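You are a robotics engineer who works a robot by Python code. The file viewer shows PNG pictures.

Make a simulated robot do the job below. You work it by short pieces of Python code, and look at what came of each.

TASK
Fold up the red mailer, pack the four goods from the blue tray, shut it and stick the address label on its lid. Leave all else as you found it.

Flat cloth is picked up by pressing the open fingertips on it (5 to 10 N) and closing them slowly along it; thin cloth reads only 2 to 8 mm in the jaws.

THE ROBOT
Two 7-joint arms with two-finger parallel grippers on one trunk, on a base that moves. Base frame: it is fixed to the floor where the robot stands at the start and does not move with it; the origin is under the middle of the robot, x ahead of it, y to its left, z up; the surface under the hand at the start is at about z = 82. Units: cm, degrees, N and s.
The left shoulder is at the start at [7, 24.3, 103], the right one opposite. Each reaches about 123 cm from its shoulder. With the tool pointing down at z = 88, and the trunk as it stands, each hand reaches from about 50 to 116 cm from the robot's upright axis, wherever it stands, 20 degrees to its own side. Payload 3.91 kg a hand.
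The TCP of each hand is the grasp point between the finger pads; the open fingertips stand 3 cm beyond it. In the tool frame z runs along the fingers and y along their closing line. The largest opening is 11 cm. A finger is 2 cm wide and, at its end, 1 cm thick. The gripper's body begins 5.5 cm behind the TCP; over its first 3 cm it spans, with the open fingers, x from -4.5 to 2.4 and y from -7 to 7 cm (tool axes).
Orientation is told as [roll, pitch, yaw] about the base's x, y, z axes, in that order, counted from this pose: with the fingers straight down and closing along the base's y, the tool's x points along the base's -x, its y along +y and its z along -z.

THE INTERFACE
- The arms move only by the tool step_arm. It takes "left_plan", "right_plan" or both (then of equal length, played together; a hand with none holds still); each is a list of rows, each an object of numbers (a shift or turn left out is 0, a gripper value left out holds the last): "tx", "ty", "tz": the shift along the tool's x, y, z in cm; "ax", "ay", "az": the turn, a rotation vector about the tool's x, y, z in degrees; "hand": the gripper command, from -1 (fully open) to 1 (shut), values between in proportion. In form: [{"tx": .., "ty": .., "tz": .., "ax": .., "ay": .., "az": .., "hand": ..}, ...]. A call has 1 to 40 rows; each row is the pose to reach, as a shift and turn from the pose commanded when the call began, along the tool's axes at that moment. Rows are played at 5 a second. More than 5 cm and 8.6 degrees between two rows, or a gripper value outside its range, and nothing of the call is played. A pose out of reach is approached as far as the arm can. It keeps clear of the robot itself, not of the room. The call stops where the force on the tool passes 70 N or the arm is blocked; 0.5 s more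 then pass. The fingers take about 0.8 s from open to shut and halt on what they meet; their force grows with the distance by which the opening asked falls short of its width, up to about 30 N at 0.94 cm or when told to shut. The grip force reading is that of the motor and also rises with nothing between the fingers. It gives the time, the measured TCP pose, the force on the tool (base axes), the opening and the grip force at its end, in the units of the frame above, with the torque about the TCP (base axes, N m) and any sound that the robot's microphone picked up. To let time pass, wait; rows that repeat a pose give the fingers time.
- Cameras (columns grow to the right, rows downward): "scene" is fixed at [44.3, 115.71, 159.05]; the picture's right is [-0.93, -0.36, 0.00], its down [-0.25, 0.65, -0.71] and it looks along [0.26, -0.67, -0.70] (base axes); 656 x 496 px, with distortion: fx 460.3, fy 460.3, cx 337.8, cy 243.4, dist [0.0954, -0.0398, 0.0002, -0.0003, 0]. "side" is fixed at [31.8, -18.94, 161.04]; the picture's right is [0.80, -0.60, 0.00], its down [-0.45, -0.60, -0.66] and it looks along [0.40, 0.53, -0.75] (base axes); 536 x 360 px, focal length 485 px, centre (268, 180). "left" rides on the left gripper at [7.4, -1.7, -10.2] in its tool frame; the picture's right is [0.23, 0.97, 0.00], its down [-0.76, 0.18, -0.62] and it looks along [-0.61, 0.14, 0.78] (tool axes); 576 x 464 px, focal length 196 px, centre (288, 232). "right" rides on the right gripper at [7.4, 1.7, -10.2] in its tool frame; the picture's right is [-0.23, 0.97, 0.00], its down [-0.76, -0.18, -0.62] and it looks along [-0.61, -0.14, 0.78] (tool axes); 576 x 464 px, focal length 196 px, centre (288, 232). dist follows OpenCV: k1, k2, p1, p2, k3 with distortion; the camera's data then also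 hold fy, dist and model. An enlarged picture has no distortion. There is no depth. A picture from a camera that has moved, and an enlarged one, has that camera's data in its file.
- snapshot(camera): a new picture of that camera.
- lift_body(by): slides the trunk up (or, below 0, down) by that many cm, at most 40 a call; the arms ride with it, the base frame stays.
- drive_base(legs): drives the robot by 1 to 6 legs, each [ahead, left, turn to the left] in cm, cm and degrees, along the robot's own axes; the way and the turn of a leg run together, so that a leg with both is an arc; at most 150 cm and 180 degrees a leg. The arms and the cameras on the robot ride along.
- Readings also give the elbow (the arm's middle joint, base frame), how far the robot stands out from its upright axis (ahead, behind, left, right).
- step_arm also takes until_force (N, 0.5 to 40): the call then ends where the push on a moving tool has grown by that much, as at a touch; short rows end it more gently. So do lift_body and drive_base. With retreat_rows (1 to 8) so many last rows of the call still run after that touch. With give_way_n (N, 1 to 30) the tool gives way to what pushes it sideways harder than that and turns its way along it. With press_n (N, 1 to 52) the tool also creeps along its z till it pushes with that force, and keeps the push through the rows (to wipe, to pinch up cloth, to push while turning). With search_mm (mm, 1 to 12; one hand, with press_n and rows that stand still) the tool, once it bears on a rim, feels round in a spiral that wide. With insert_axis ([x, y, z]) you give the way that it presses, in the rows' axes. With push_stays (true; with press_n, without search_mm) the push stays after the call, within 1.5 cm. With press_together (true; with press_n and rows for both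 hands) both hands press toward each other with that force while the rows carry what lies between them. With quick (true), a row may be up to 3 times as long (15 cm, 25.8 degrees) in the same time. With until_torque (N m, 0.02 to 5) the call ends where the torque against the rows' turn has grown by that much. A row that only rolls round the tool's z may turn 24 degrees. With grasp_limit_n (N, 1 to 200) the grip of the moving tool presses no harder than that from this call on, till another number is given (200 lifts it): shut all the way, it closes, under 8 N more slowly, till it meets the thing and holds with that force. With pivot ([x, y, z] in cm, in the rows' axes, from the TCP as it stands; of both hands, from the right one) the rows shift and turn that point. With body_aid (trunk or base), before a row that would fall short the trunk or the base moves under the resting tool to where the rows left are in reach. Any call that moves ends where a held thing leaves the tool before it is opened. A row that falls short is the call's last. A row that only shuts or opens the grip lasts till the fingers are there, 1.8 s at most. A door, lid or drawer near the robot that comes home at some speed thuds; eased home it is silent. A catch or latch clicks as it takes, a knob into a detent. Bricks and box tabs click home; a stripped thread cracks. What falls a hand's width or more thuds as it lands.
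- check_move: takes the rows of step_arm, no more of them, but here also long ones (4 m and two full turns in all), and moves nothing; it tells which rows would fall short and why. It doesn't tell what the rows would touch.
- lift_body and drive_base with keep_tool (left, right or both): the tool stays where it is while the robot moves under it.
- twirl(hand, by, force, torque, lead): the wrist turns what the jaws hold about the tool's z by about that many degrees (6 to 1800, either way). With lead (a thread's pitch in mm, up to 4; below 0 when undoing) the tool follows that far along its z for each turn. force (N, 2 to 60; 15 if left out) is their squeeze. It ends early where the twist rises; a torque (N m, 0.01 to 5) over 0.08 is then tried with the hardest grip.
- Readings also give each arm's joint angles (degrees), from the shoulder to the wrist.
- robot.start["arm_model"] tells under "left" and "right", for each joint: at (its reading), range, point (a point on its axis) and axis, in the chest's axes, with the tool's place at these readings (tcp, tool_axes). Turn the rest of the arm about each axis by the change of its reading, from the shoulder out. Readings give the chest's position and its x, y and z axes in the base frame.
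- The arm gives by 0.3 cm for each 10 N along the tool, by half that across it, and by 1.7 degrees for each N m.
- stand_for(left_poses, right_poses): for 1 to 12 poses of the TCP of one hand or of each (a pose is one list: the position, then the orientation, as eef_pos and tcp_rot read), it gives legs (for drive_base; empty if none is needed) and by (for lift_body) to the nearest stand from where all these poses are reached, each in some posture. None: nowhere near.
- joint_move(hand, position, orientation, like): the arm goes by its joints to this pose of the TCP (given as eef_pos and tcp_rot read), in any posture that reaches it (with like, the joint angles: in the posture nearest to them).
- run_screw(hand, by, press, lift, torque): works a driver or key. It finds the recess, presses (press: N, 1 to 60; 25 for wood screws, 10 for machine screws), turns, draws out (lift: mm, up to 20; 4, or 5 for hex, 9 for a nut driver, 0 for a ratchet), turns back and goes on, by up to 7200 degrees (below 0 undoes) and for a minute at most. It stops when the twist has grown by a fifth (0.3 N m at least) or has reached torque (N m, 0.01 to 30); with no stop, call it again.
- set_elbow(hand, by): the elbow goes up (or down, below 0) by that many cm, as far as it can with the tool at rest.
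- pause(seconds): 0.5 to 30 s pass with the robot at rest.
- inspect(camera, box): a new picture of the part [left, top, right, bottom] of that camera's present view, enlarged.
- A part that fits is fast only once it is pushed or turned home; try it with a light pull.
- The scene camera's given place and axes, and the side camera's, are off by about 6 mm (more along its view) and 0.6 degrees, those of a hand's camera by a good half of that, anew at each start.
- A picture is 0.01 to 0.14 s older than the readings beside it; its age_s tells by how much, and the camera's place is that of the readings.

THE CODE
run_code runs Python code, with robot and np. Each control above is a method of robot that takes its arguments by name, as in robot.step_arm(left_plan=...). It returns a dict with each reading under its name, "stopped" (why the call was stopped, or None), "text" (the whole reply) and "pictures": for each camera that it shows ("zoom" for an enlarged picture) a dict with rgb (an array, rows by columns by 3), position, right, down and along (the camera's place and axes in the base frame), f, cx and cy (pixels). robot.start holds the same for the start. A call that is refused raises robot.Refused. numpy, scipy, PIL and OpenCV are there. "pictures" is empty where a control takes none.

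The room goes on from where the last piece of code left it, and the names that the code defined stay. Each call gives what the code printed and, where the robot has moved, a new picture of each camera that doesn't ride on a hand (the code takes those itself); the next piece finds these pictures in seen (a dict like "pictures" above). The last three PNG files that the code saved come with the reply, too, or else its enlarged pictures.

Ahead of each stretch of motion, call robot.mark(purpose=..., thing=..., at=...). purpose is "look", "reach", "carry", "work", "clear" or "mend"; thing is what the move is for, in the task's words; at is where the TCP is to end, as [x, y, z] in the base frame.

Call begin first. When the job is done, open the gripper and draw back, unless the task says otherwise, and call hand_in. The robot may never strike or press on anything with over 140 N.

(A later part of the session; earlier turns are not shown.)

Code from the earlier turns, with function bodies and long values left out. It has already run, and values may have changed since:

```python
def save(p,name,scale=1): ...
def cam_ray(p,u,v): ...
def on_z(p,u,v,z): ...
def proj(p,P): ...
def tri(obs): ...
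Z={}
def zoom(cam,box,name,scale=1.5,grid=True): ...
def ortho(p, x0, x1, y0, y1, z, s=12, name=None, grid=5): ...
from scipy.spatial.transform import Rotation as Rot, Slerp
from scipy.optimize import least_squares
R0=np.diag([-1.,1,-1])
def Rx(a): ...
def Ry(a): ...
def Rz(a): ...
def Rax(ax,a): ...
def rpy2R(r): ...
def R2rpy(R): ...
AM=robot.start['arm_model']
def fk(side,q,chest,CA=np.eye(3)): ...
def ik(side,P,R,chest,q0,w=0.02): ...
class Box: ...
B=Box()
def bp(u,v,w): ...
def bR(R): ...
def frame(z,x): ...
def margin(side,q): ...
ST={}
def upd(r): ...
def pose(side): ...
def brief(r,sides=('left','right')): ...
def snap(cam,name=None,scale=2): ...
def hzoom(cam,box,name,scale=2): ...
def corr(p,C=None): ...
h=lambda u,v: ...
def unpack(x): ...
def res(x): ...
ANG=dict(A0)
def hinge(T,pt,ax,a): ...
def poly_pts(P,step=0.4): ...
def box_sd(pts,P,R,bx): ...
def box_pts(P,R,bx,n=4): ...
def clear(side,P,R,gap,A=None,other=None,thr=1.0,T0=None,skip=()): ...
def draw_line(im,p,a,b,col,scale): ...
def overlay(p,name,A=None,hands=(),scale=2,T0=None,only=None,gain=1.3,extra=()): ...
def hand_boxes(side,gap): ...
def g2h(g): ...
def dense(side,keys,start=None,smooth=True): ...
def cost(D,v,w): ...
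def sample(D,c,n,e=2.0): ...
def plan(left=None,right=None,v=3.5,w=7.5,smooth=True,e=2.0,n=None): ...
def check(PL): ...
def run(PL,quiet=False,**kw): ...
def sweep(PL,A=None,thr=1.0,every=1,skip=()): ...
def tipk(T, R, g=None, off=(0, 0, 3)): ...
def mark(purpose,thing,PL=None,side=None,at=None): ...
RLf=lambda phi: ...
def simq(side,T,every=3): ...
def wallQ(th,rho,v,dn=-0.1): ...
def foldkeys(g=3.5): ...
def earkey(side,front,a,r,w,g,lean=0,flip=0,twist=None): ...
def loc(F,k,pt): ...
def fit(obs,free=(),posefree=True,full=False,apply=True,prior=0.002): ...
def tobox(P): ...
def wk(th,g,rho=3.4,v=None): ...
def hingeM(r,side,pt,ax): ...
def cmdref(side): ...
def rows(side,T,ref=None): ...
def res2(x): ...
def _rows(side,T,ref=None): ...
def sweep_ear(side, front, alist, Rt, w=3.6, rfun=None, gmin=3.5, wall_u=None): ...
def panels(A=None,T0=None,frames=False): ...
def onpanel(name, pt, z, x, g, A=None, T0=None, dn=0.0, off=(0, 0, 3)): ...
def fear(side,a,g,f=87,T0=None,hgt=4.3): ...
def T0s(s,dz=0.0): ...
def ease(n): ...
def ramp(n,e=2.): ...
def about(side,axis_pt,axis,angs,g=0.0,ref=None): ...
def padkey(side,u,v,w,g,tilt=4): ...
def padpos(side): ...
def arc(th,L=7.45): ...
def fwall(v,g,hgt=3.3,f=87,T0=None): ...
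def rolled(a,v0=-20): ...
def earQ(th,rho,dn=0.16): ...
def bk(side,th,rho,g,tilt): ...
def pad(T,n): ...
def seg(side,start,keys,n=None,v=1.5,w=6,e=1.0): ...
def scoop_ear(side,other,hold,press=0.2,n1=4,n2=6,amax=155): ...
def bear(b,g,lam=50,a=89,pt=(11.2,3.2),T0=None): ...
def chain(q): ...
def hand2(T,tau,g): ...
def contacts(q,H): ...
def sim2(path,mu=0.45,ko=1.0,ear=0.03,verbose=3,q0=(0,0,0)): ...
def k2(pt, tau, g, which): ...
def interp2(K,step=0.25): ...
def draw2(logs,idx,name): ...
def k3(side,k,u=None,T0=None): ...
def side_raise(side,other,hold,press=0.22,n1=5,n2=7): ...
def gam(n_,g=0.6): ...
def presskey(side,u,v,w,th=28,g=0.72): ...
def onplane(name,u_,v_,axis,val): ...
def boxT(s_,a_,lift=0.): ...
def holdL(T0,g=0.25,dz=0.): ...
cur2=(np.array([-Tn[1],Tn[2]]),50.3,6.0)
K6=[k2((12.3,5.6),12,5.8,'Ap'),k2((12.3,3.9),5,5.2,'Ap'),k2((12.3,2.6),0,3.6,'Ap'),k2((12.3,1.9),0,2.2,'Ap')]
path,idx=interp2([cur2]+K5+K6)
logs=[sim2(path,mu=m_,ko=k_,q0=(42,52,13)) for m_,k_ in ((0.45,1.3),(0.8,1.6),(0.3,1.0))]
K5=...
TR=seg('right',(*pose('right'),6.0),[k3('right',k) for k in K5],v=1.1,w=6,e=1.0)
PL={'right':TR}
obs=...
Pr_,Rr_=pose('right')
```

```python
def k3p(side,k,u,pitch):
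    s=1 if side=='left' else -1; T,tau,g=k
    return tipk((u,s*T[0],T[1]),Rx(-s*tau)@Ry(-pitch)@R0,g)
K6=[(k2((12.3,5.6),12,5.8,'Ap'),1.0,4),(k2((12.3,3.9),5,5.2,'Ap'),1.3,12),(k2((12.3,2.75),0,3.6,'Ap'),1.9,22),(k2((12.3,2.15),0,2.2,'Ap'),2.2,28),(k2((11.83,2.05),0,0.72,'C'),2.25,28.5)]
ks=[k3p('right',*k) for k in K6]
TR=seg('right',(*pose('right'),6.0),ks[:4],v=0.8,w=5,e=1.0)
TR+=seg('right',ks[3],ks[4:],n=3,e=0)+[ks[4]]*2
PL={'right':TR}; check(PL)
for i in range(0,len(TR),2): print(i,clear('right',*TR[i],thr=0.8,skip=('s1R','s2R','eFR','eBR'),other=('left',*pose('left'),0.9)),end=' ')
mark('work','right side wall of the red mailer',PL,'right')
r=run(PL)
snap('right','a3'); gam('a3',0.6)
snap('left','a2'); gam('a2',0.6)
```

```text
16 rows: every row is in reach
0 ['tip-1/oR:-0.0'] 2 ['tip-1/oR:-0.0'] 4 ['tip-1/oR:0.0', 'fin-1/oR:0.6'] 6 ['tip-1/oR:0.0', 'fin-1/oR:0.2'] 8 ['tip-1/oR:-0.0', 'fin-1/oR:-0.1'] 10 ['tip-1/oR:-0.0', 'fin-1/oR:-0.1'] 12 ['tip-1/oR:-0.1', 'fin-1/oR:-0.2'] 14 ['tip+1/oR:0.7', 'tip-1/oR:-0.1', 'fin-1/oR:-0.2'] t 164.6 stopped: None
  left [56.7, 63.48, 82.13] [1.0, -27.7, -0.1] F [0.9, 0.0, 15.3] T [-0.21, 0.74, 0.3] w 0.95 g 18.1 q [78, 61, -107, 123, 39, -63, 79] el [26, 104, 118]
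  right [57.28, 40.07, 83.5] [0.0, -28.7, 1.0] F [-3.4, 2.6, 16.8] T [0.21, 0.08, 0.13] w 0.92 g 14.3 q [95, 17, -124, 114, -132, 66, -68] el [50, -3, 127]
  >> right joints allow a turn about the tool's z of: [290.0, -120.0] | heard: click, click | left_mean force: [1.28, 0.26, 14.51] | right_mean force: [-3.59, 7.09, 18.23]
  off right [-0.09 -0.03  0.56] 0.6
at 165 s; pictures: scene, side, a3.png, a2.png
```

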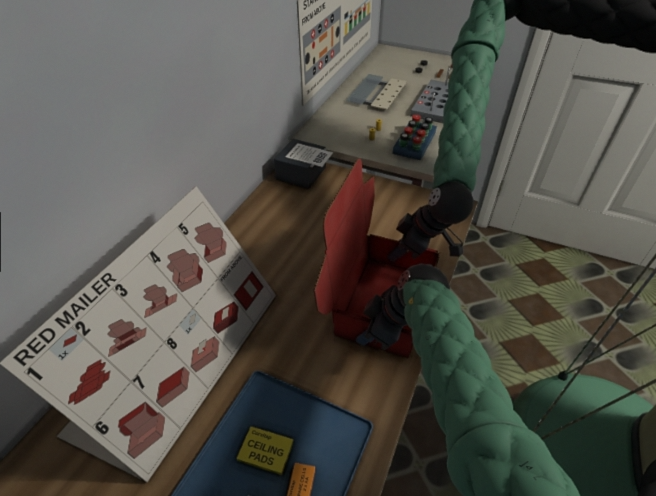

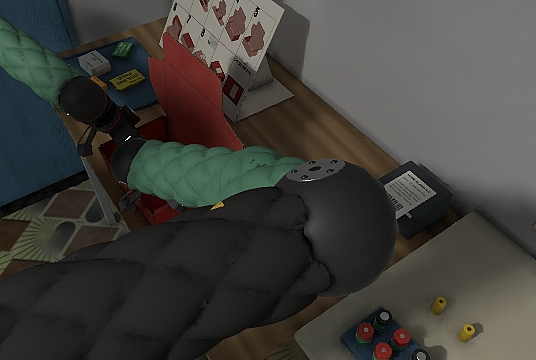

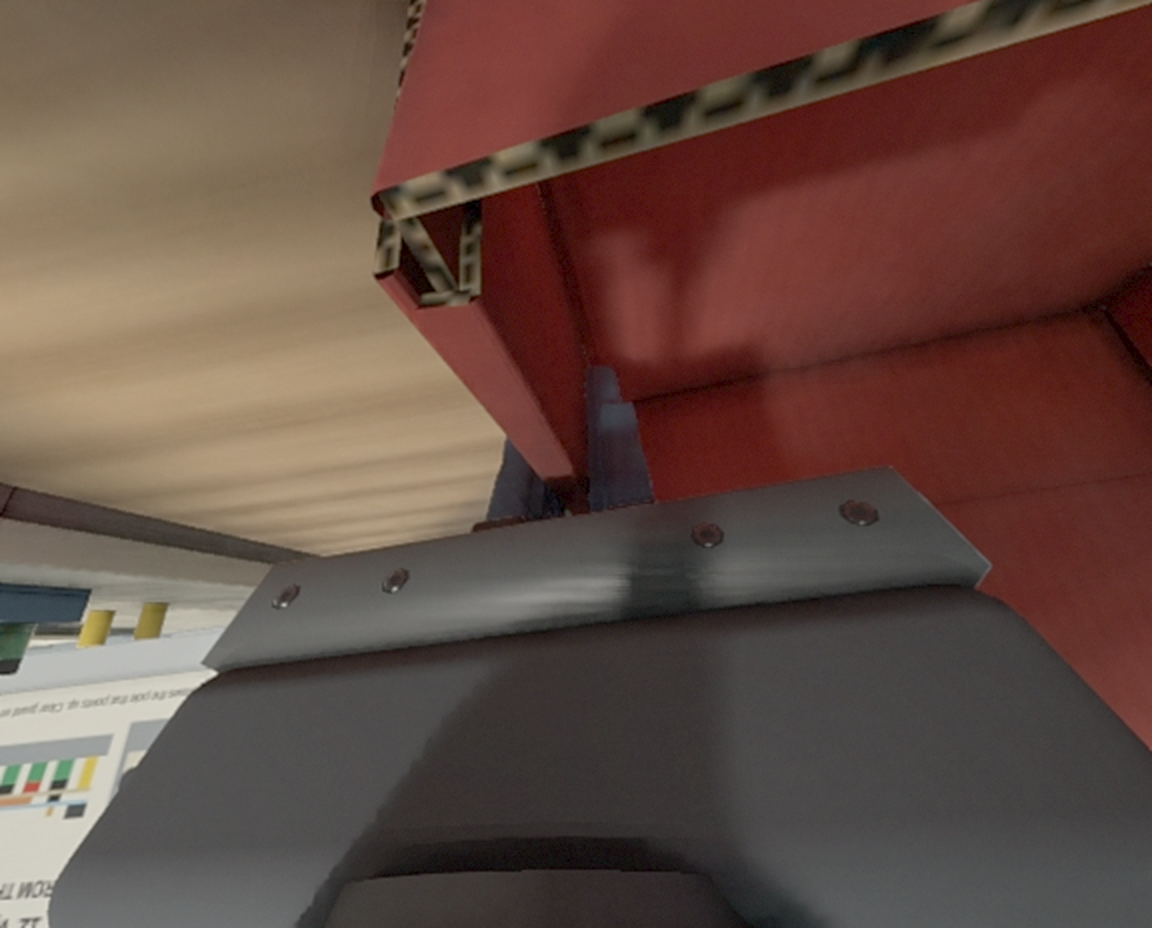

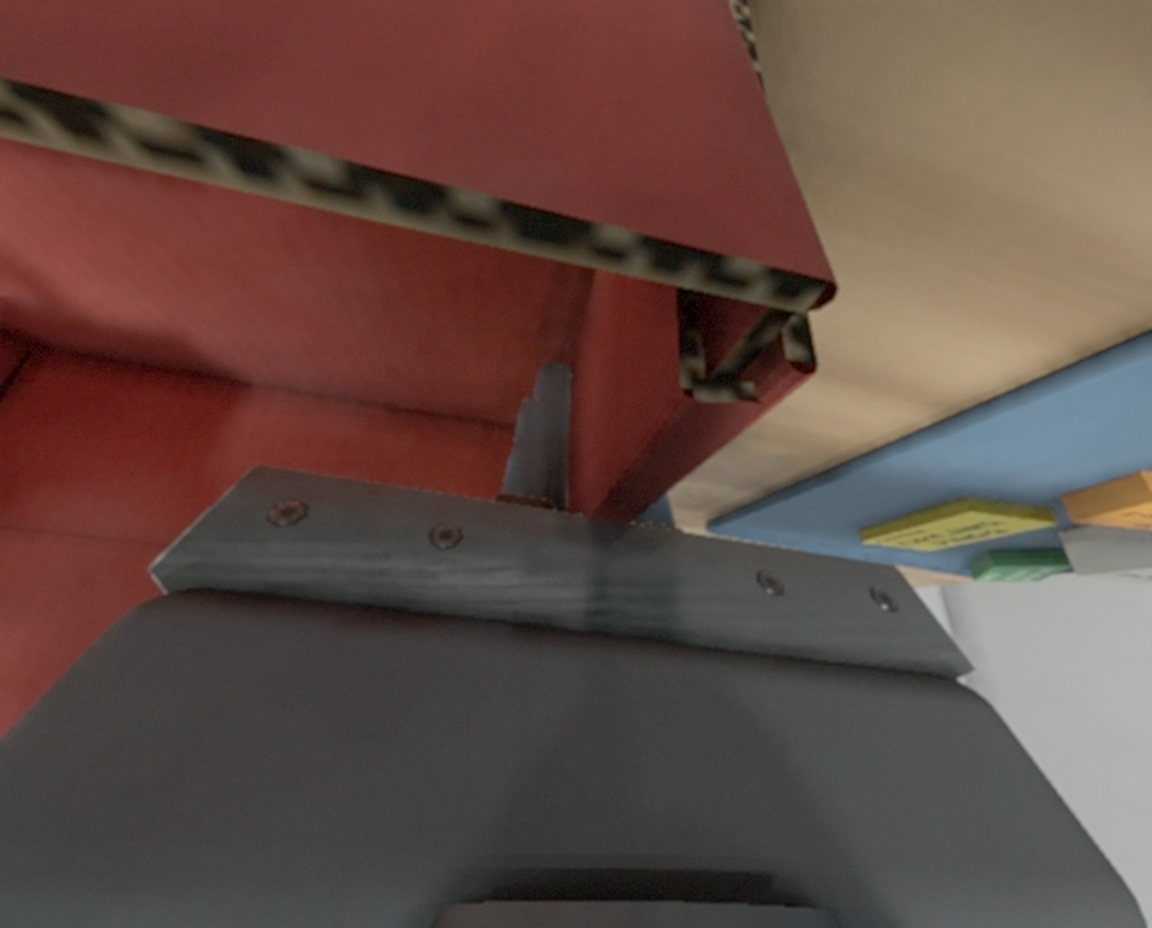

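```python
ANG.update(oR=90,s1R=90,s2R=90,eFR=90,eBR=90,eFL=90,eBL=90)
B.c[1]=51.78; B.yaw=0.5
hzoom('side',[55,25,175,120],'g1'); gam('g1',0.8)
hzoom('scene',[170,365,390,496],'g2'); gam('g2',0.8)
```

```text
at 165 s; pictures: g1.png, g2.png
```

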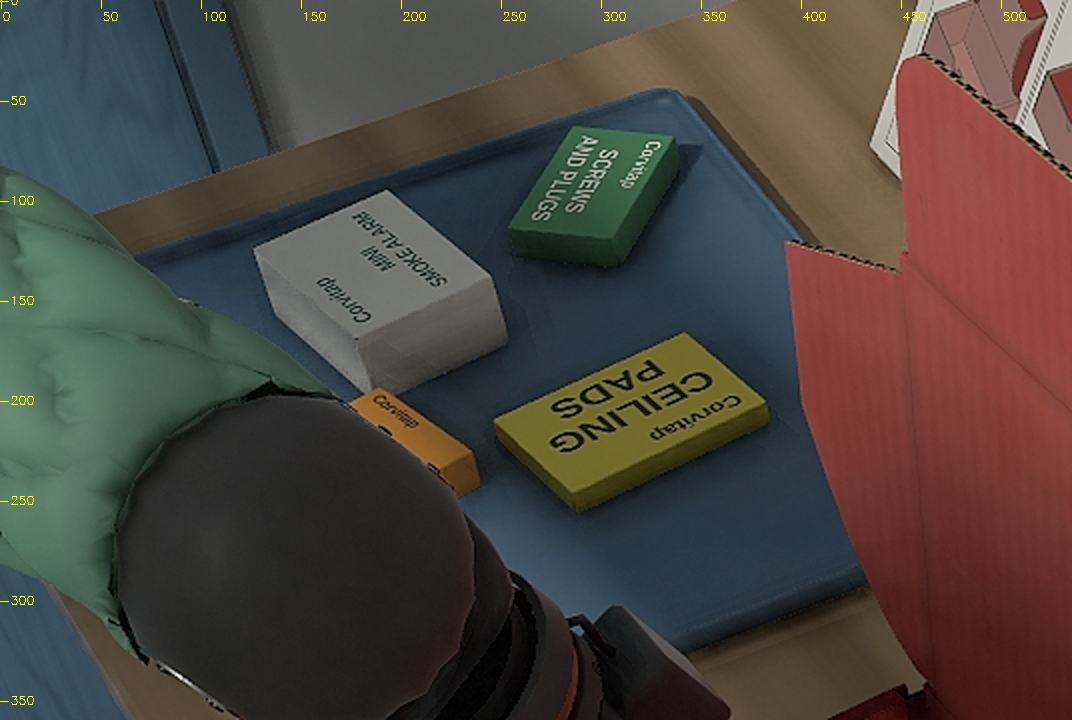

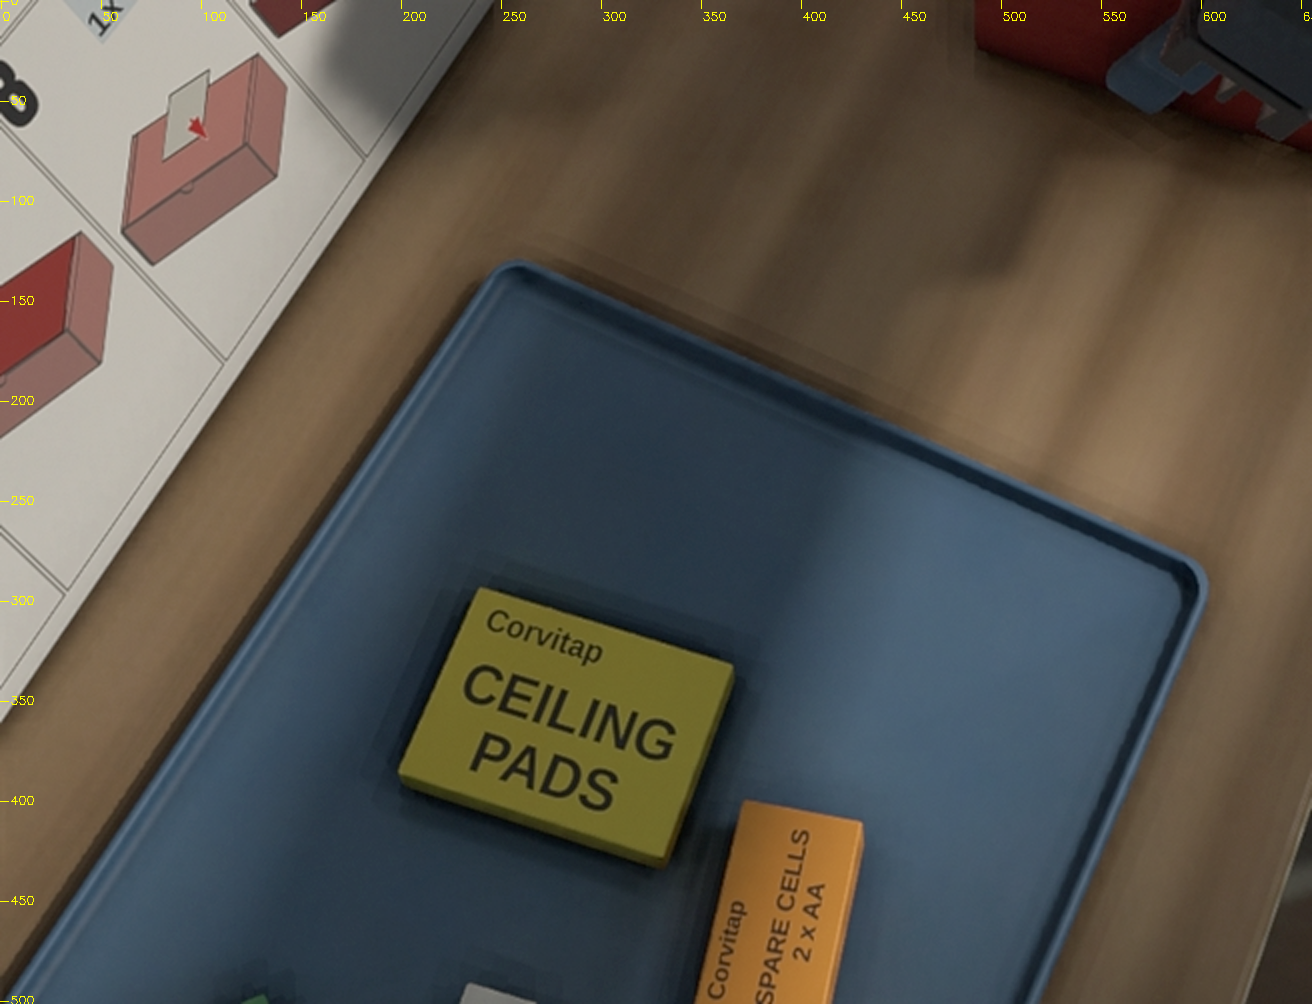

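```python
q1,q2=corr(Z['g1']),corr(Z['g2'])
def T2(a,b): X,e=tri([(q1,*h(*a)),(q2,*h(*b))]); return X.round(2),np.round(e,2)
print('yellow',T2((768,403),(480,587)),T2((577,492),(734,665)),T2((494,419),(663,860)),T2((685,333),(399,774)))
print('yellow bottom', T2((497,440),(665,868)))
print('orange',T2((470,448),(745,800)))
print('white',T2((491,278),(467,984)))
print('green',T2((615,240),(265,995)))
def fitbox(obs,x0):
    # obs: (cam,u,v,(sx,sy,sz)); x: cx,cy,yaw,lx,ly,ztop ; floor fixed
    def f(x):
        o=[]
        for q,a,b,sg in obs:
            P=np.array([x[0],x[1],0])+Rz(x[2])@np.array([sg[0]*x[3]/2,sg[1]*x[4]/2,0]); P[2]=x[5] if sg[2] else ZT
            o+=list((proj(q,P)[0]-h(a,b))*np.linalg.norm(P-q['position'])/q['f']*10)
        return np.array(o)
    s_=least_squares(f,x0); print(s_.x.round(2),s_.fun.round(1)); return s_.x
ZT=78.35
GD={}
GD['yellow']=fitbox([(q1,768,403,(1,-1,1)),(q1,577,492,(-1,-1,1)),(q1,494,419,(-1,1,1)),(q1,685,333,(1,1,1)),(q1,579,513,(-1,-1,0)),(q1,769,423,(1,-1,0)),(q2,480,587,(1,-1,1)),(q2,734,665,(-1,-1,1)),(q2,663,860,(-1,1,1)),(q2,399,774,(1,1,1))],[66,90,0,8,5,80])
GD['white']=fitbox([(q1,491,278,(1,-1,1)),(q1,357,337,(-1,-1,1)),(q1,253,249,(-1,1,1)),(q1,387,190,(1,1,1)),(q1,508,343,(1,-1,0)),(q1,274,313,(-1,1,0)),(q2,467,984,(1,-1,1))],[61,101,0,6,7,82])
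GD['green']=fitbox([(q1,615,240,(-1,-1,1)),(q1,676,137,(1,-1,1)),(q1,573,126,(1,1,1)),(q1,508,229,(-1,1,1)),(q1,620,267,(-1,-1,0)),(q1,513,256,(-1,1,0)),(q1,680,164,(1,-1,0)),(q2,265,995,(-1,-1,1))],[71,104,45,7,4.5,80.4])
GD['orange']=fitbox([(q1,470,448,(1,-1,1)),(q1,381,388,(1,1,1)),(q1,481,485,(1,-1,0)),(q2,745,800,(1,-1,1)),(q2,863,822,(-1,-1,1))],[58.5,92,10,3.5,5.5,80.4])
print(on_z(q2,*h(695,1000),GD['orange'][5]),on_z(q2,*h(745,800),GD['orange'][5]))
for uv in [(515,262),(1205,570),(1040,1000),(5,990)]: print('rim',on_z(q2,*h(*uv),79.4).round(1))
for uv in [(665,88),(135,256)]: print('rim',on_z(q1,*h(*uv),79.4).round(1))
```

```text
yellow (array([70.55, 87.59, 79.32]), array([0.02, 0.02])) (array([62.7 , 86.99, 79.36]), array([0.06, 0.06])) (array([62.21, 92.58, 79.38]), array([0.02, 0.02])) (array([70.08, 93.16, 79.34]), array([0.02, 0.02]))
yellow bottom (array([62.17, 92.52, 78.56]), array([0.07, 0.07]))
orange (array([60.59, 90.56, 80.11]), array([0.02, 0.02]))
white (array([65.09, 97.76, 81.3 ]), array([0.06, 0.06]))
green (array([70.45, 99.52, 79.69]), array([0.01, 0.01]))
[66.37 90.1   4.43  7.86  5.55 79.35] [-0.5 -0.5 -1.   0.3  0.2  0.3  0.1 -0.3  0.6  1.   1.1  0.5  0.3  0.6
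 -0.5  0.2 -0.4 -0.2  0.1  0.3]
[ 61.96 101.29   5.65   5.5    7.57  81.28] [ 0.2 -0.3 -0.3  0.7 -0.1 -0.5 -0.3 -0.3  1.2  0.3  0.7  0.5  0.7  1.1]
[ 71.5  103.56  43.99   6.98   4.22  79.66] [-0.5 -0.1 -0.1 -0.4 -0.4  0.2 -0.5  0.3  0.5  0.9  0.8  1.2  1.1  0.5
 -0.6  1.2]
[58.43 92.81 11.9   3.31  5.21 80.11] [-0.  -0.2  0.  -0.   0.5  0.8  0.1  0.6  0.  -0. ]
[59.71046441 95.6586887  80.10634127] [60.61185399 90.55408577 80.10634127]
rim [74.6 77.8 79.4]
rim [50.8 79.4 79.4]
rim [51.3 92.2 79.4]
rim [ 77.  101.8  79.4]
rim [ 76.8 108.2  79.4]
rim [ 55.8 109.9  79.4]
at 165 s; pictures: none, as the robot has not moved
```

```python
def dustkey(side,a=0,lid=None,g=0.,back=0.,beta=14,d=10.0,e=4.1,A=None):
    s=1 if side=='left' else -1; b_=np.radians(beta); n='dL' if s>0 else 'dR'
    z_=-np.array([np.cos(b_),s*np.sin(b_),0]); x_=np.array([-np.sin(b_),s*np.cos(b_),0])
    A={**(A or {}),n:a}
    if lid is not None: A['lid']=lid
    return onpanel(n,(15.75+d,s*(11.05+e)),z_,x_,g,A=A,off=(0,0,3+back))
ANG.update(b=85,lid=-1,f=86)
for sd in ('left','right'):
    ks=[dustkey(sd,0,back=9),dustkey(sd,0)]+[dustkey(sd,a_) for a_ in (30,60,98)]+[dustkey(sd,98,l_) for l_ in (20,40,57)]
    P,R=pose(sd); T=seg(sd,(P,R,0.),[(P+[0,0,8],R,0)]+ks,v=4,w=8)
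    print(sd,[R2rpy(k[1]).round(0).tolist() for k in ks],[k[0].round(1).tolist() for k in ks])
    simq(sd,T,6); check({sd:T})
```

```text
left [[-6.0, -14.0, -88.0], [-6.0, -14.0, -88.0], [-5.0, -11.0, -58.0], [-3.0, -9.0, -29.0], [1.0, -8.0, 8.0], [-2.0, -29.0, 9.0], [-7.0, -49.0, 12.0], [-15.0, -65.0, 19.0]] [[67.3, 69.9, 107.3], [66.4, 67.7, 98.6], [64.0, 67.1, 98.9], [62.3, 65.3, 99.0], [61.7, 62.2, 99.1], [57.2, 62.2, 97.0], [53.8, 62.1, 93.6], [52.0, 62.1, 89.9]]
0 [  78.   61. -107.  123.   41.  -63.   78.] 0.0 21 [ 26. 104. 119.]
6 [  92.   66. -102.  120.   76.  -61.   24.] 0.02 24 [ 22. 107. 125.]
12 [ 95.  61. -98. 103. 104. -77. -39.] 0.01 38 [ 26. 104. 127.]
18 [  91.   60. -100.  104.   99.  -73.  -29.] 0.01 40 [ 28. 104. 125.]
24 [  93.   60. -103.  113.   86.  -72.   30.] 0.01 31 [ 27. 104. 126.]
30 [  91.   61. -104.  125.   61.  -72.   79.] 0.02 19 [ 27. 104. 125.]
36 [  71.   65. -110.  135.  -13.  -74.  111.] 0.01 9 [ 22. 106. 116.]
37 rows: every row is in reach
right [[6.0, -14.0, 89.0], [6.0, -14.0, 89.0], [5.0, -11.0, 59.0], [3.0, -9.0, 30.0], [-1.0, -8.0, -7.0], [2.0, -29.0, -8.0], [7.0, -49.0, -11.0], [15.0, -65.0, -18.0]] [[67.6, 33.8, 107.3], [66.7, 36.0, 98.6], [64.3, 36.6, 98.9], [62.5, 38.4, 99.0], [61.9, 41.4, 99.1], [57.3, 41.4, 97.0], [54.0, 41.4, 93.6], [52.2, 41.4, 89.9]]
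0 [  95.   17. -123.  114. -130.   66.  -69.] 0.0 24 [ 50.  -3. 128.]
6 [ 108.   26. -119.  114. -105.   52. -120.] 0.03 28 [ 45. -11. 139.]
12 [  95.   32.  -98.  107.  -90.   69. -172.] 7.43 0 [ 45. -15. 129.]
18 [  92.   29. -101.  104.  -90.   68. -172.] 3.55 0 [ 46. -13. 126.]
24 [  93.   26. -102.  106.  -96.   72. -124.] 0.01 38 [ 47. -11. 127.]
30 [  94.   21. -106.  113. -115.   79.  -76.] 0.02 31 [ 49.  -6. 128.]
36 [  92.   11. -127.  123. -164.   99.  -42.] 0.03 0 [ 51.   3. 125.]
37 rows: right hand would fall short: row 12, 13, 14, 15, 16, 17, 18, 19 (row 12: joint 7 at its end (1 is at the shoulder); short by 1.3 cm and 7.0 degrees; another posture of the arm reaches the last pose; with body_aid the robot looks for a place from which the rows are in reach)
at 165 s; pictures: scene, side
```

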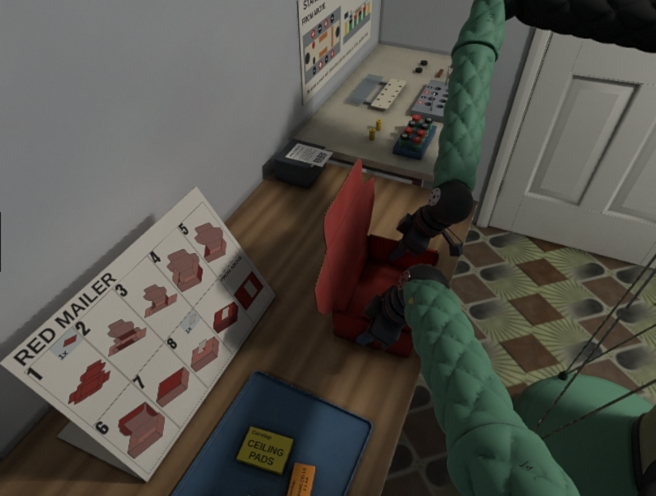

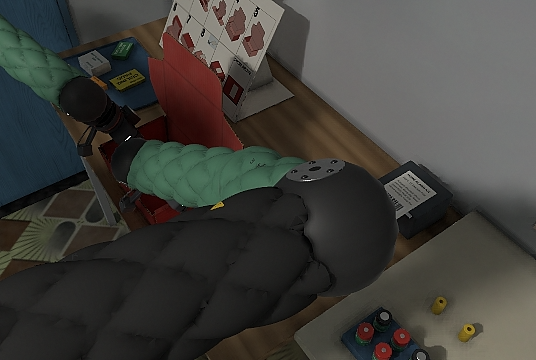

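```python
print([j['range'] for j in AM['right']['joints']] if 'joints' in AM['right'] else AM['right'])
hzoom('side',[355,145,475,250],'d1'); hzoom('scene',[262,128,346,196],'d2')
hzoom('scene',[0,180,290,490],'d3')
```

```text
{'at': [92.66, 29.87, -64.91, 99.98, -83.02, 115.28, -107.89], 'range': [[-66.0, 170.0], [-23.0, 147.0], [-147.0, 147.0], [2.0, 144.0], [-164.0, 164.0], [-115.0, 115.0], [-172.0, 172.0]], 'point': [[6.09, -15.91, 0.08], [6.09, -24.57, 0.05], [20.14, -32.66, 0.8], [54.5, -48.61, 4.23], [62.26, -36.21, 11.65], [71.44, -7.07, 26.45], [71.53, -7.05, 20.95]], 'axis': [[0.0, -1.0, -0.0031], [0.0552, 0.0031, -0.9985], [0.8658, -0.4982, 0.0463], [-0.2609, -0.3705, 0.8915], [0.2705, 0.8584, 0.4359], [-0.9515, 0.3072, -0.0145], [0.0169, 0.005, -0.9998]], 'slides': [False, False, False, False, False, False, False], 'tcp': [71.76, -6.98, 7.45], 'tool_axes': [[-0.9999, 0.0001, -0.0169], [0.0, 1.0, 0.005], [0.0169, 0.005, -0.9998]]}
at 165 s; pictures: d1.png, d2.png, d3.png
```

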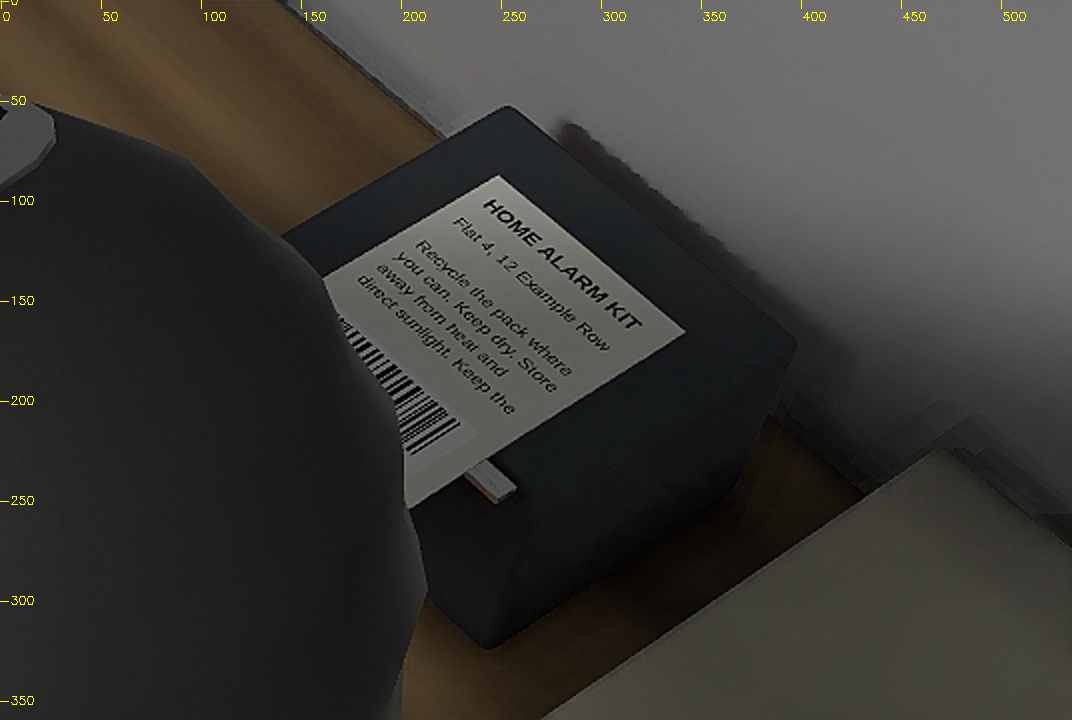

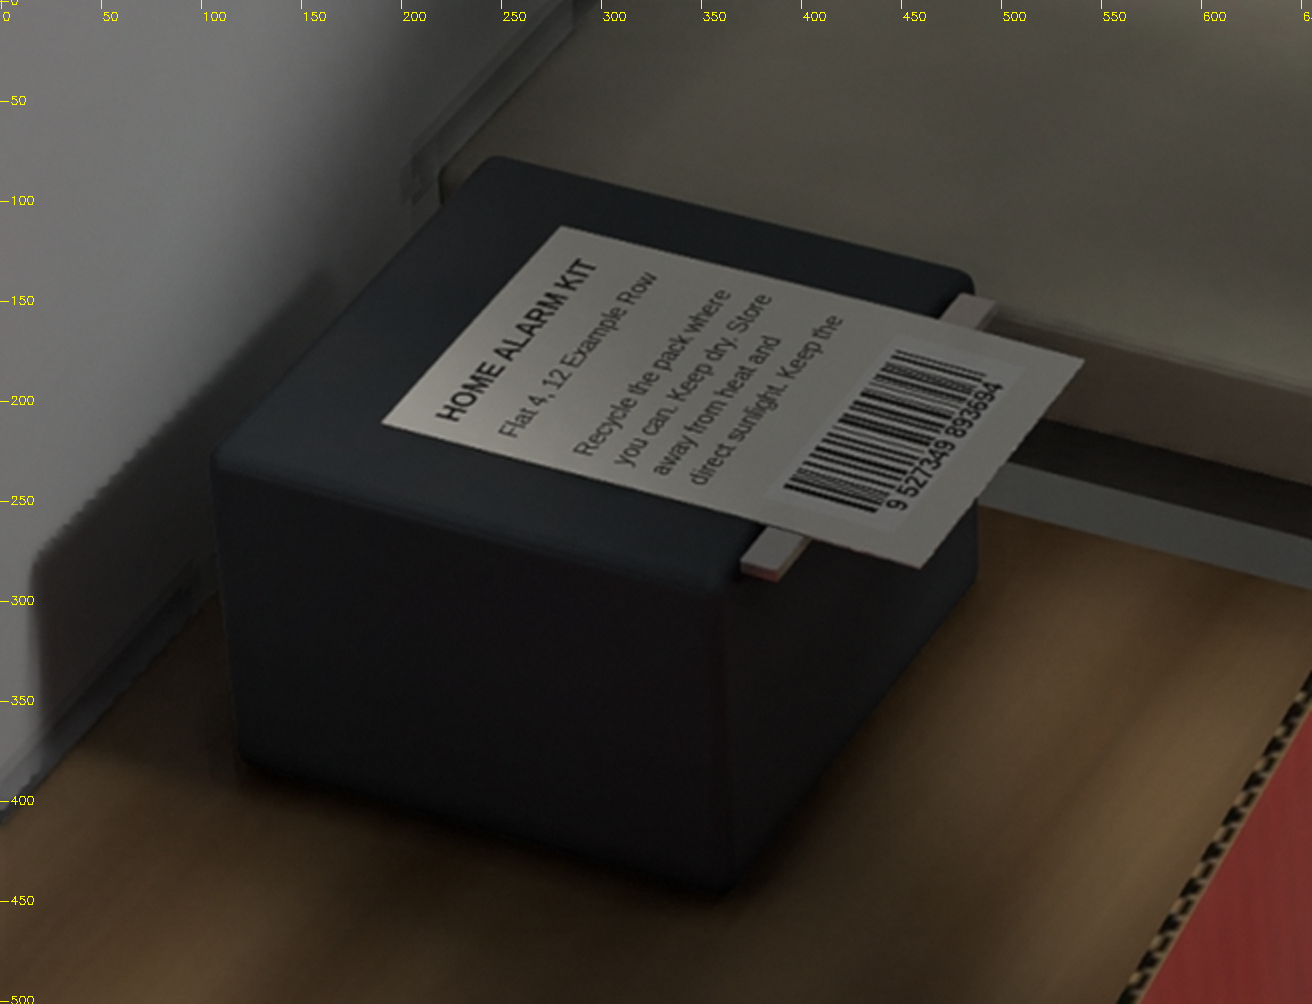

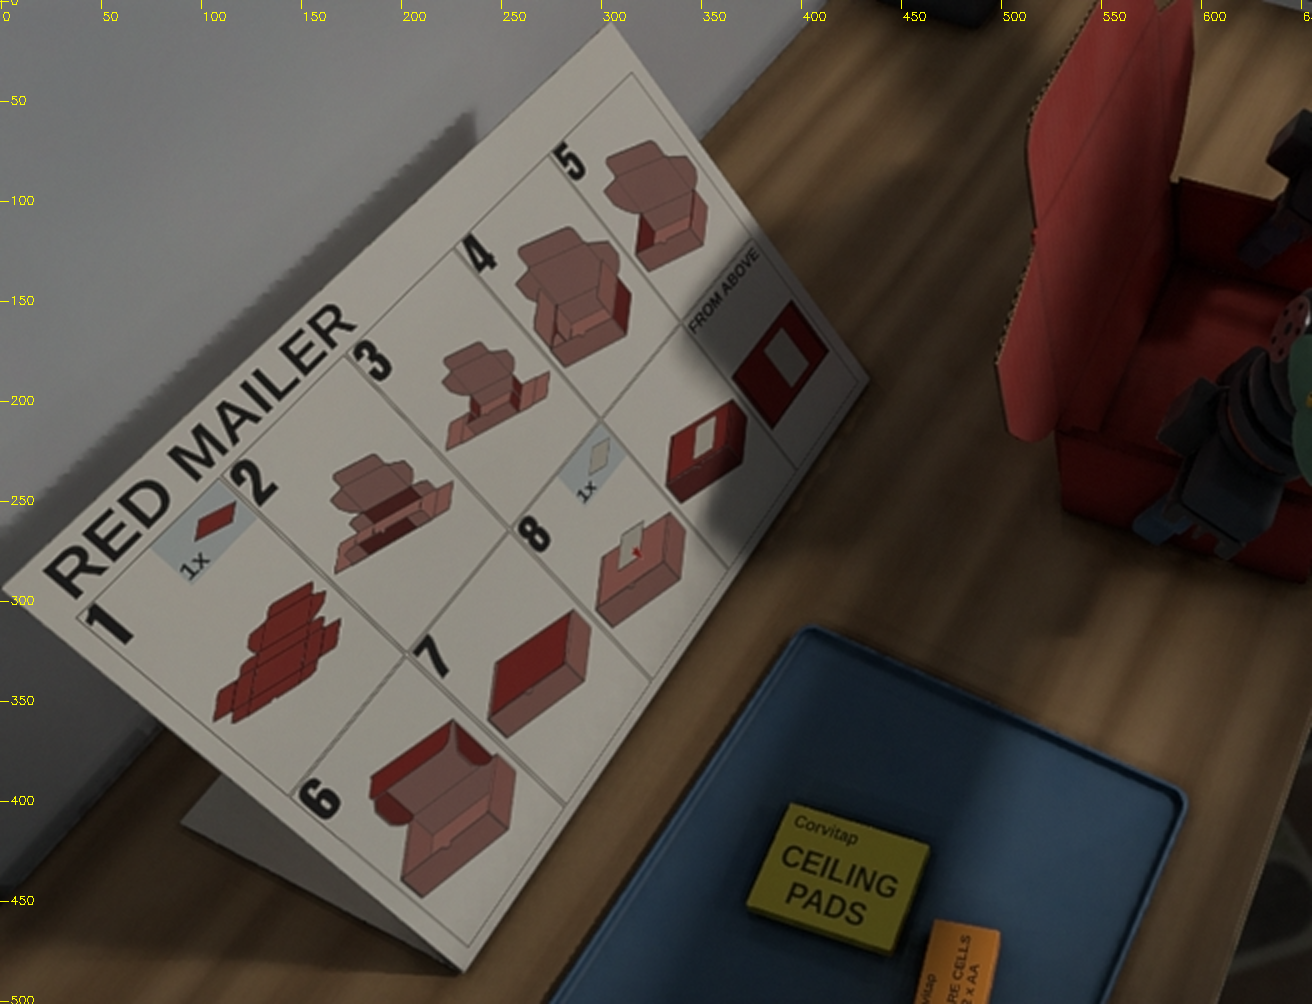

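```python
qa,qb,qc=corr(Z['d1']),corr(Z['d2']),corr(Z['a1'])
LB=[]
for o_ in ([(qa,*h(498,176)),(qb,*h(382,422))],[(qa,*h(686,332)),(qb,*h(562,226))],[(qc,*h(792,438)),(qb,*h(1085,359))],[(qc,*h(739,389)),(qb,*h(920,568))],[(qa,*h(497,500)),(qb,*h(997,299))],[(qa,*h(517,487)),(qb,*h(960,292))]):
    X,e_=tri(o_); LB.append(X); print(X.round(2),np.round(e_,2))
def tuckkey(a,lid,g=0.,back=0.,e=3.9,vt=7.9,beta=0,A=None):
    b_=np.radians(beta); z_=np.array([np.sin(b_),-np.cos(b_),0]); x_=np.array([-np.cos(b_),-np.sin(b_),0])
    return onpanel('tuck',(31+e,vt),z_,x_,g,A={**(A or {}),'tuck':a,'lid':lid},off=(0,0,3+back))
def labelR(yaw,pitch,cam=1):
    z_=Rz(yaw)@Ry(pitch)@[1,0,0]; return frame(z_,Rz(yaw)@[0,cam,0])
def toRobot(k,bx,by,hd): return (Rz(-hd)@(k[0]-[bx,by,0]),Rz(-hd)@k[1],k[2])
def ikm(side,P,R,ch,q0):
    rg=np.array(AM[side]['range'])
    def f(q):
        p,r,pts=fk(side,q,ch); m=np.minimum(q-rg[:,0],rg[:,1]-q)
        return np.r_[p-P,np.degrees(Rot.from_matrix(r@R.T).as_rotvec())*0.5,0.01*(q-q0),0.02*np.maximum(0,20-m)]
    s=least_squares(f,np.clip(q0,rg[:,0]+.1,rg[:,1]-.1),bounds=(rg[:,0],rg[:,1]),max_nfev=25); return s.x,np.linalg.norm(s.fun[:6])
def seqs():
    S={}
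    for sd in ('left','right'):
        S[sd]=[dustkey(sd,98,10),dustkey(sd,50),dustkey(sd,0,back=3),dustkey(sd,50),dustkey(sd,98),dustkey(sd,98,30),dustkey(sd,98,57)]
    S['left']+=[tuckkey(0,50,back=6),tuckkey(0,50),tuckkey(50,50),tuckkey(100,55),tuckkey(100,72)]
    S['right']+=[(bp(-4,-3,11),bR(Ry(-20)@R0),0),(np.array([75,20,90.]),labelR(0,40),0),(np.array([85,14.2,86.]),labelR(0,12),0),(np.array([65,35,92.]),labelR(0,15),0),(bp(-7,0,9),labelR(0,15),0)]
    return S
S_=seqs()
for (bx_,by_,hd_,zc) in [(-9.7,34.35,0,124.5),(-20,34.35,0,124.5),(-25,34.35,0,124.5),(-20,25,0,124.5),(-20,25,12,124.5),(-25,30,8,124.5),(-25,30,8,115),(-20,34.35,12,124.5)]:
    out=[]
    for sd in ('left','right'):
        q=np.array(ST[sd+'_joint angles']); o_=[]
        for k_ in S_[sd]:
            kk=toRobot(k_,bx_,by_,hd_); q,e_=ikm(sd,kk[0],kk[1],np.array([0.9,0.1,zc]),q); rg=np.array(AM[sd]['range']); m_=np.minimum(q-rg[:,0],rg[:,1]-q)
            o_.append(f'{m_.min():.0f}j{m_.argmin()+1}'+('!' if e_>0.3 else ''))
        out.append(' '.join(o_))
    print((bx_,by_,hd_,zc),'\n   L',out[0],'\n   R',out[1])
```

```text
[96.82 17.88 85.54] [0.01 0.01]
[96.51 10.33 85.53] [0.01 0.01]
[85.16 10.91 85.55] [0.03 0.03]
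[85.53 18.4  85.45] [0.03 0.03]
[87.51  9.53 85.48] [0.02 0.02]
[88.32  9.51 85.45] [0. 0.]
(-9.7, 34.35, 0, 124.5) 
   L 21j4 33j4 33j6 33j4 29j4 11j4 8j4 35j4 32j4 32j4 36j4 38j4 
   R 33j4 30j7 0j7! 26j3 21j3 21j3 8j5 30j3 8j5 0j3! 0j3 10j5
(-20, 34.35, 0, 124.5) 
   L 35j4 40j6 29j6 38j6 31j6 24j4 19j4 48j4 45j4 45j4 49j4 50j4 
   R 36j3 18j7 0j7! 15j7 18j3 20j3 6j5 32j3 12j5 0j5! 0j3! 6j5
(-25, 34.35, 0, 124.5) 
   L 42j6 39j6 27j6 37j6 31j6 30j4 25j4 50j6 52j4 52j4 51j6 49j6 
   R 37j3 12j7 0j7! 9j7 18j3 20j3 5j5 33j2 15j5 0j3! 0j3! 6j5
(-20, 25, 0, 124.5) 
   L 37j4 39j6 28j6 38j6 34j6 25j4 21j4 43j6 49j6 49j6 46j6 45j6 
   R 32j2 21j7 0j7! 20j7 26j2 24j3 12j5 25j2 12j5 0j5! 2j5 8j5
(-20, 25, 12, 124.5) 
   L 44j6 37j6 25j6 35j6 31j6 32j4 26j4 41j6 47j6 45j6 41j6 39j6 
   R 35j3 26j7 0j7! 25j7 25j3 22j3 11j5 33j3 11j5 0j3! 0j5 10j5
(-25, 30, 8, 124.5) 
   L 43j6 37j6 25j6 35j6 31j6 35j4 29j4 44j6 50j6 48j6 44j6 42j6 
   R 36j3 17j7 0j7! 14j7 19j3 19j3 7j5 33j3 13j5 0j3! 0j5 8j5
(-25, 30, 8, 115) 
   L 37j6 31j6 19j6 29j6 26j6 33j4 25j4 46j6 52j6 51j6 47j6 46j6 
   R 39j6 17j7 0j7! 17j7 35j6 37j4 9j5 39j6 18j5 0j5! 2j5 11j5
(-20, 34.35, 12, 124.5) 
   L 41j6 37j6 26j6 35j6 29j6 30j4 25j4 50j6 52j4 52j4 49j6 47j6 
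   R 31j3 23j7 0j7! 17j3 16j3 19j3 4j5 30j3 11j5 0j3! 0j3! 6j5
at 165 s; pictures: none, as the robot has not moved
```

```python
def goodkey(n,ztip,g,dyaw=0,up=0.):
    x=GD[n]; return (np.array([x[0],x[1],ztip+3+up]),Rz(x[2]+dyaw)@R0,g)
PLc,RLc=pose('left'); PRc,RRc=pose('right')
gk=goodkey('white',79.0,9.6)
kL=[(PLc+[-0.5,0,4],RLc,2.6),(PLc+[-1.0,0.5,8.3],bR(Ry(-22)@R0),2.8),(np.array([57,73,92.]),Rz(2)@Ry(-12)@R0,6),(np.array([60.7,94,90.]),Rz(5)@Ry(-2)@R0,9.6),goodkey('white',79.0,9.6,up=3.6),gk]
l0=(PLc+[0,0,0.1],RLc,2.4); r0=(PRc+[0,0,0.1],RRc,2.4)
TL=seg('left',l0,kL,v=4.0,w=7,e=2)
RW=(np.array([61,29.,104.]),Rz(62)@Ry(-10)@R0,3.6)
kR=[(PRc+[-0.5,0,3.5],RRc,2.6),(PRc+[-1.0,-0.3,7.4],bR(Rz(3)@Ry(-24)@R0),2.8),(np.array([57.5,34.5,97.5]),Rz(30)@Ry(-15)@R0,3.4),RW]
TR=pad(seg('right',r0,kR,v=3.0,w=6.5,e=2),len(TL))
PL={'left':[l0]+TL,'right':[r0]+TR}; print(len(TL),len(TR))
sweep(PL,thr=0.7,skip=('eFL','eBL','eFR','eBR')); check(PL)
```

```text
16 16
0 left ['fin+1/oL:0.7', 'body/oL:0.2', 'fin+1/s1L:0.7', 'body/s1L:0.2', 'body/s2L:0.2']
17 rows: every row is in reach
at 165 s; pictures: scene, side
```

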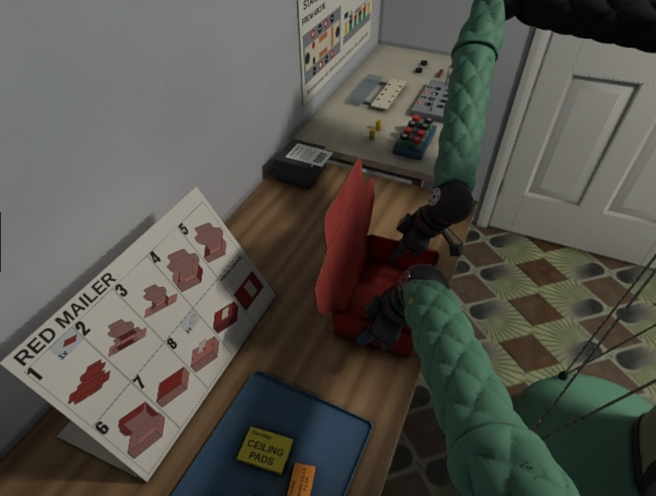

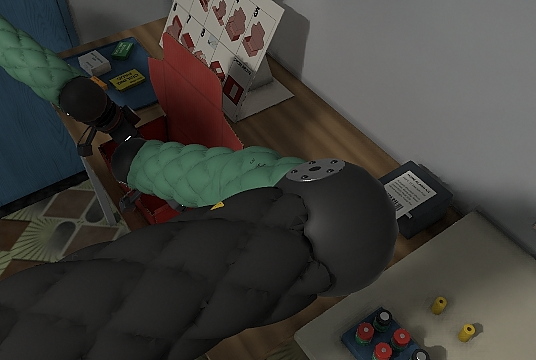

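```python
l0=(*cmdref('left'),2.4); r0=(*cmdref('right'),2.4)
kL[-2]=goodkey('white',79.0,9.6,up=4.2)
TL=seg('left',l0,kL[:-1],v=3.8,w=7,e=2)
TR=pad(seg('right',r0,kR,n=len(TL),e=2),len(TL))
PL={'left':[l0]+TL,'right':[r0]+TR}
mark('reach','smoke alarm in the blue tray',PL,'left')
r=run(PL)
snap('left','a2')
def drawgoods(name,out,names=None):
    ex=[]
    for n_,x in GD.items():
        if names and n_ not in names: continue
        c_=[np.array([x[0],x[1],x[5]])+Rz(x[2])@np.array([a*x[3]/2,b*x[4]/2,0]) for a,b in((1,1),(1,-1),(-1,-1),(-1,1))]
        for i in range(4): ex+=[(c_[i],c_[(i+1)%4]),(c_[i],np.r_[c_[i][:2],ZT])]
    overlay(Z[name],out,only=(),extra=ex,gain=1.2)
drawgoods('a2','o1')
hzoom('scene',[300,130,480,370],'z2'); overlay(Z['z2'],'o2',gain=1.7)
```

```text
t 170.5 stopped: None
  left [62.03, 101.39, 86.27] [0.5, -1.2, 5.4] F [-0.1, -0.8, 0.3] T [-0.01, 0.0, -0.02] w 9.6 g 0.2 q [86, 75, -105, 91, 88, -70, 22] el [15, 110, 123]
  right [60.82, 29.14, 103.97] [0.1, -9.5, 61.5] F [0.4, -0.2, -0.2] T [0.02, -0.03, 0.0] w 3.63 g 0.0 q [111, 35, -117, 114, -82, 60, -168] el [41, -18, 140]
  >> left joints allow a turn about the tool's z of: [190.0, -150.0] | right joints allow a turn about the tool's z of: [350.0, 0.0]
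  off left [0.07 0.1  0.07] 1.3
at 170 s; pictures: scene, side, o1.png, z2.png, o2.png
```

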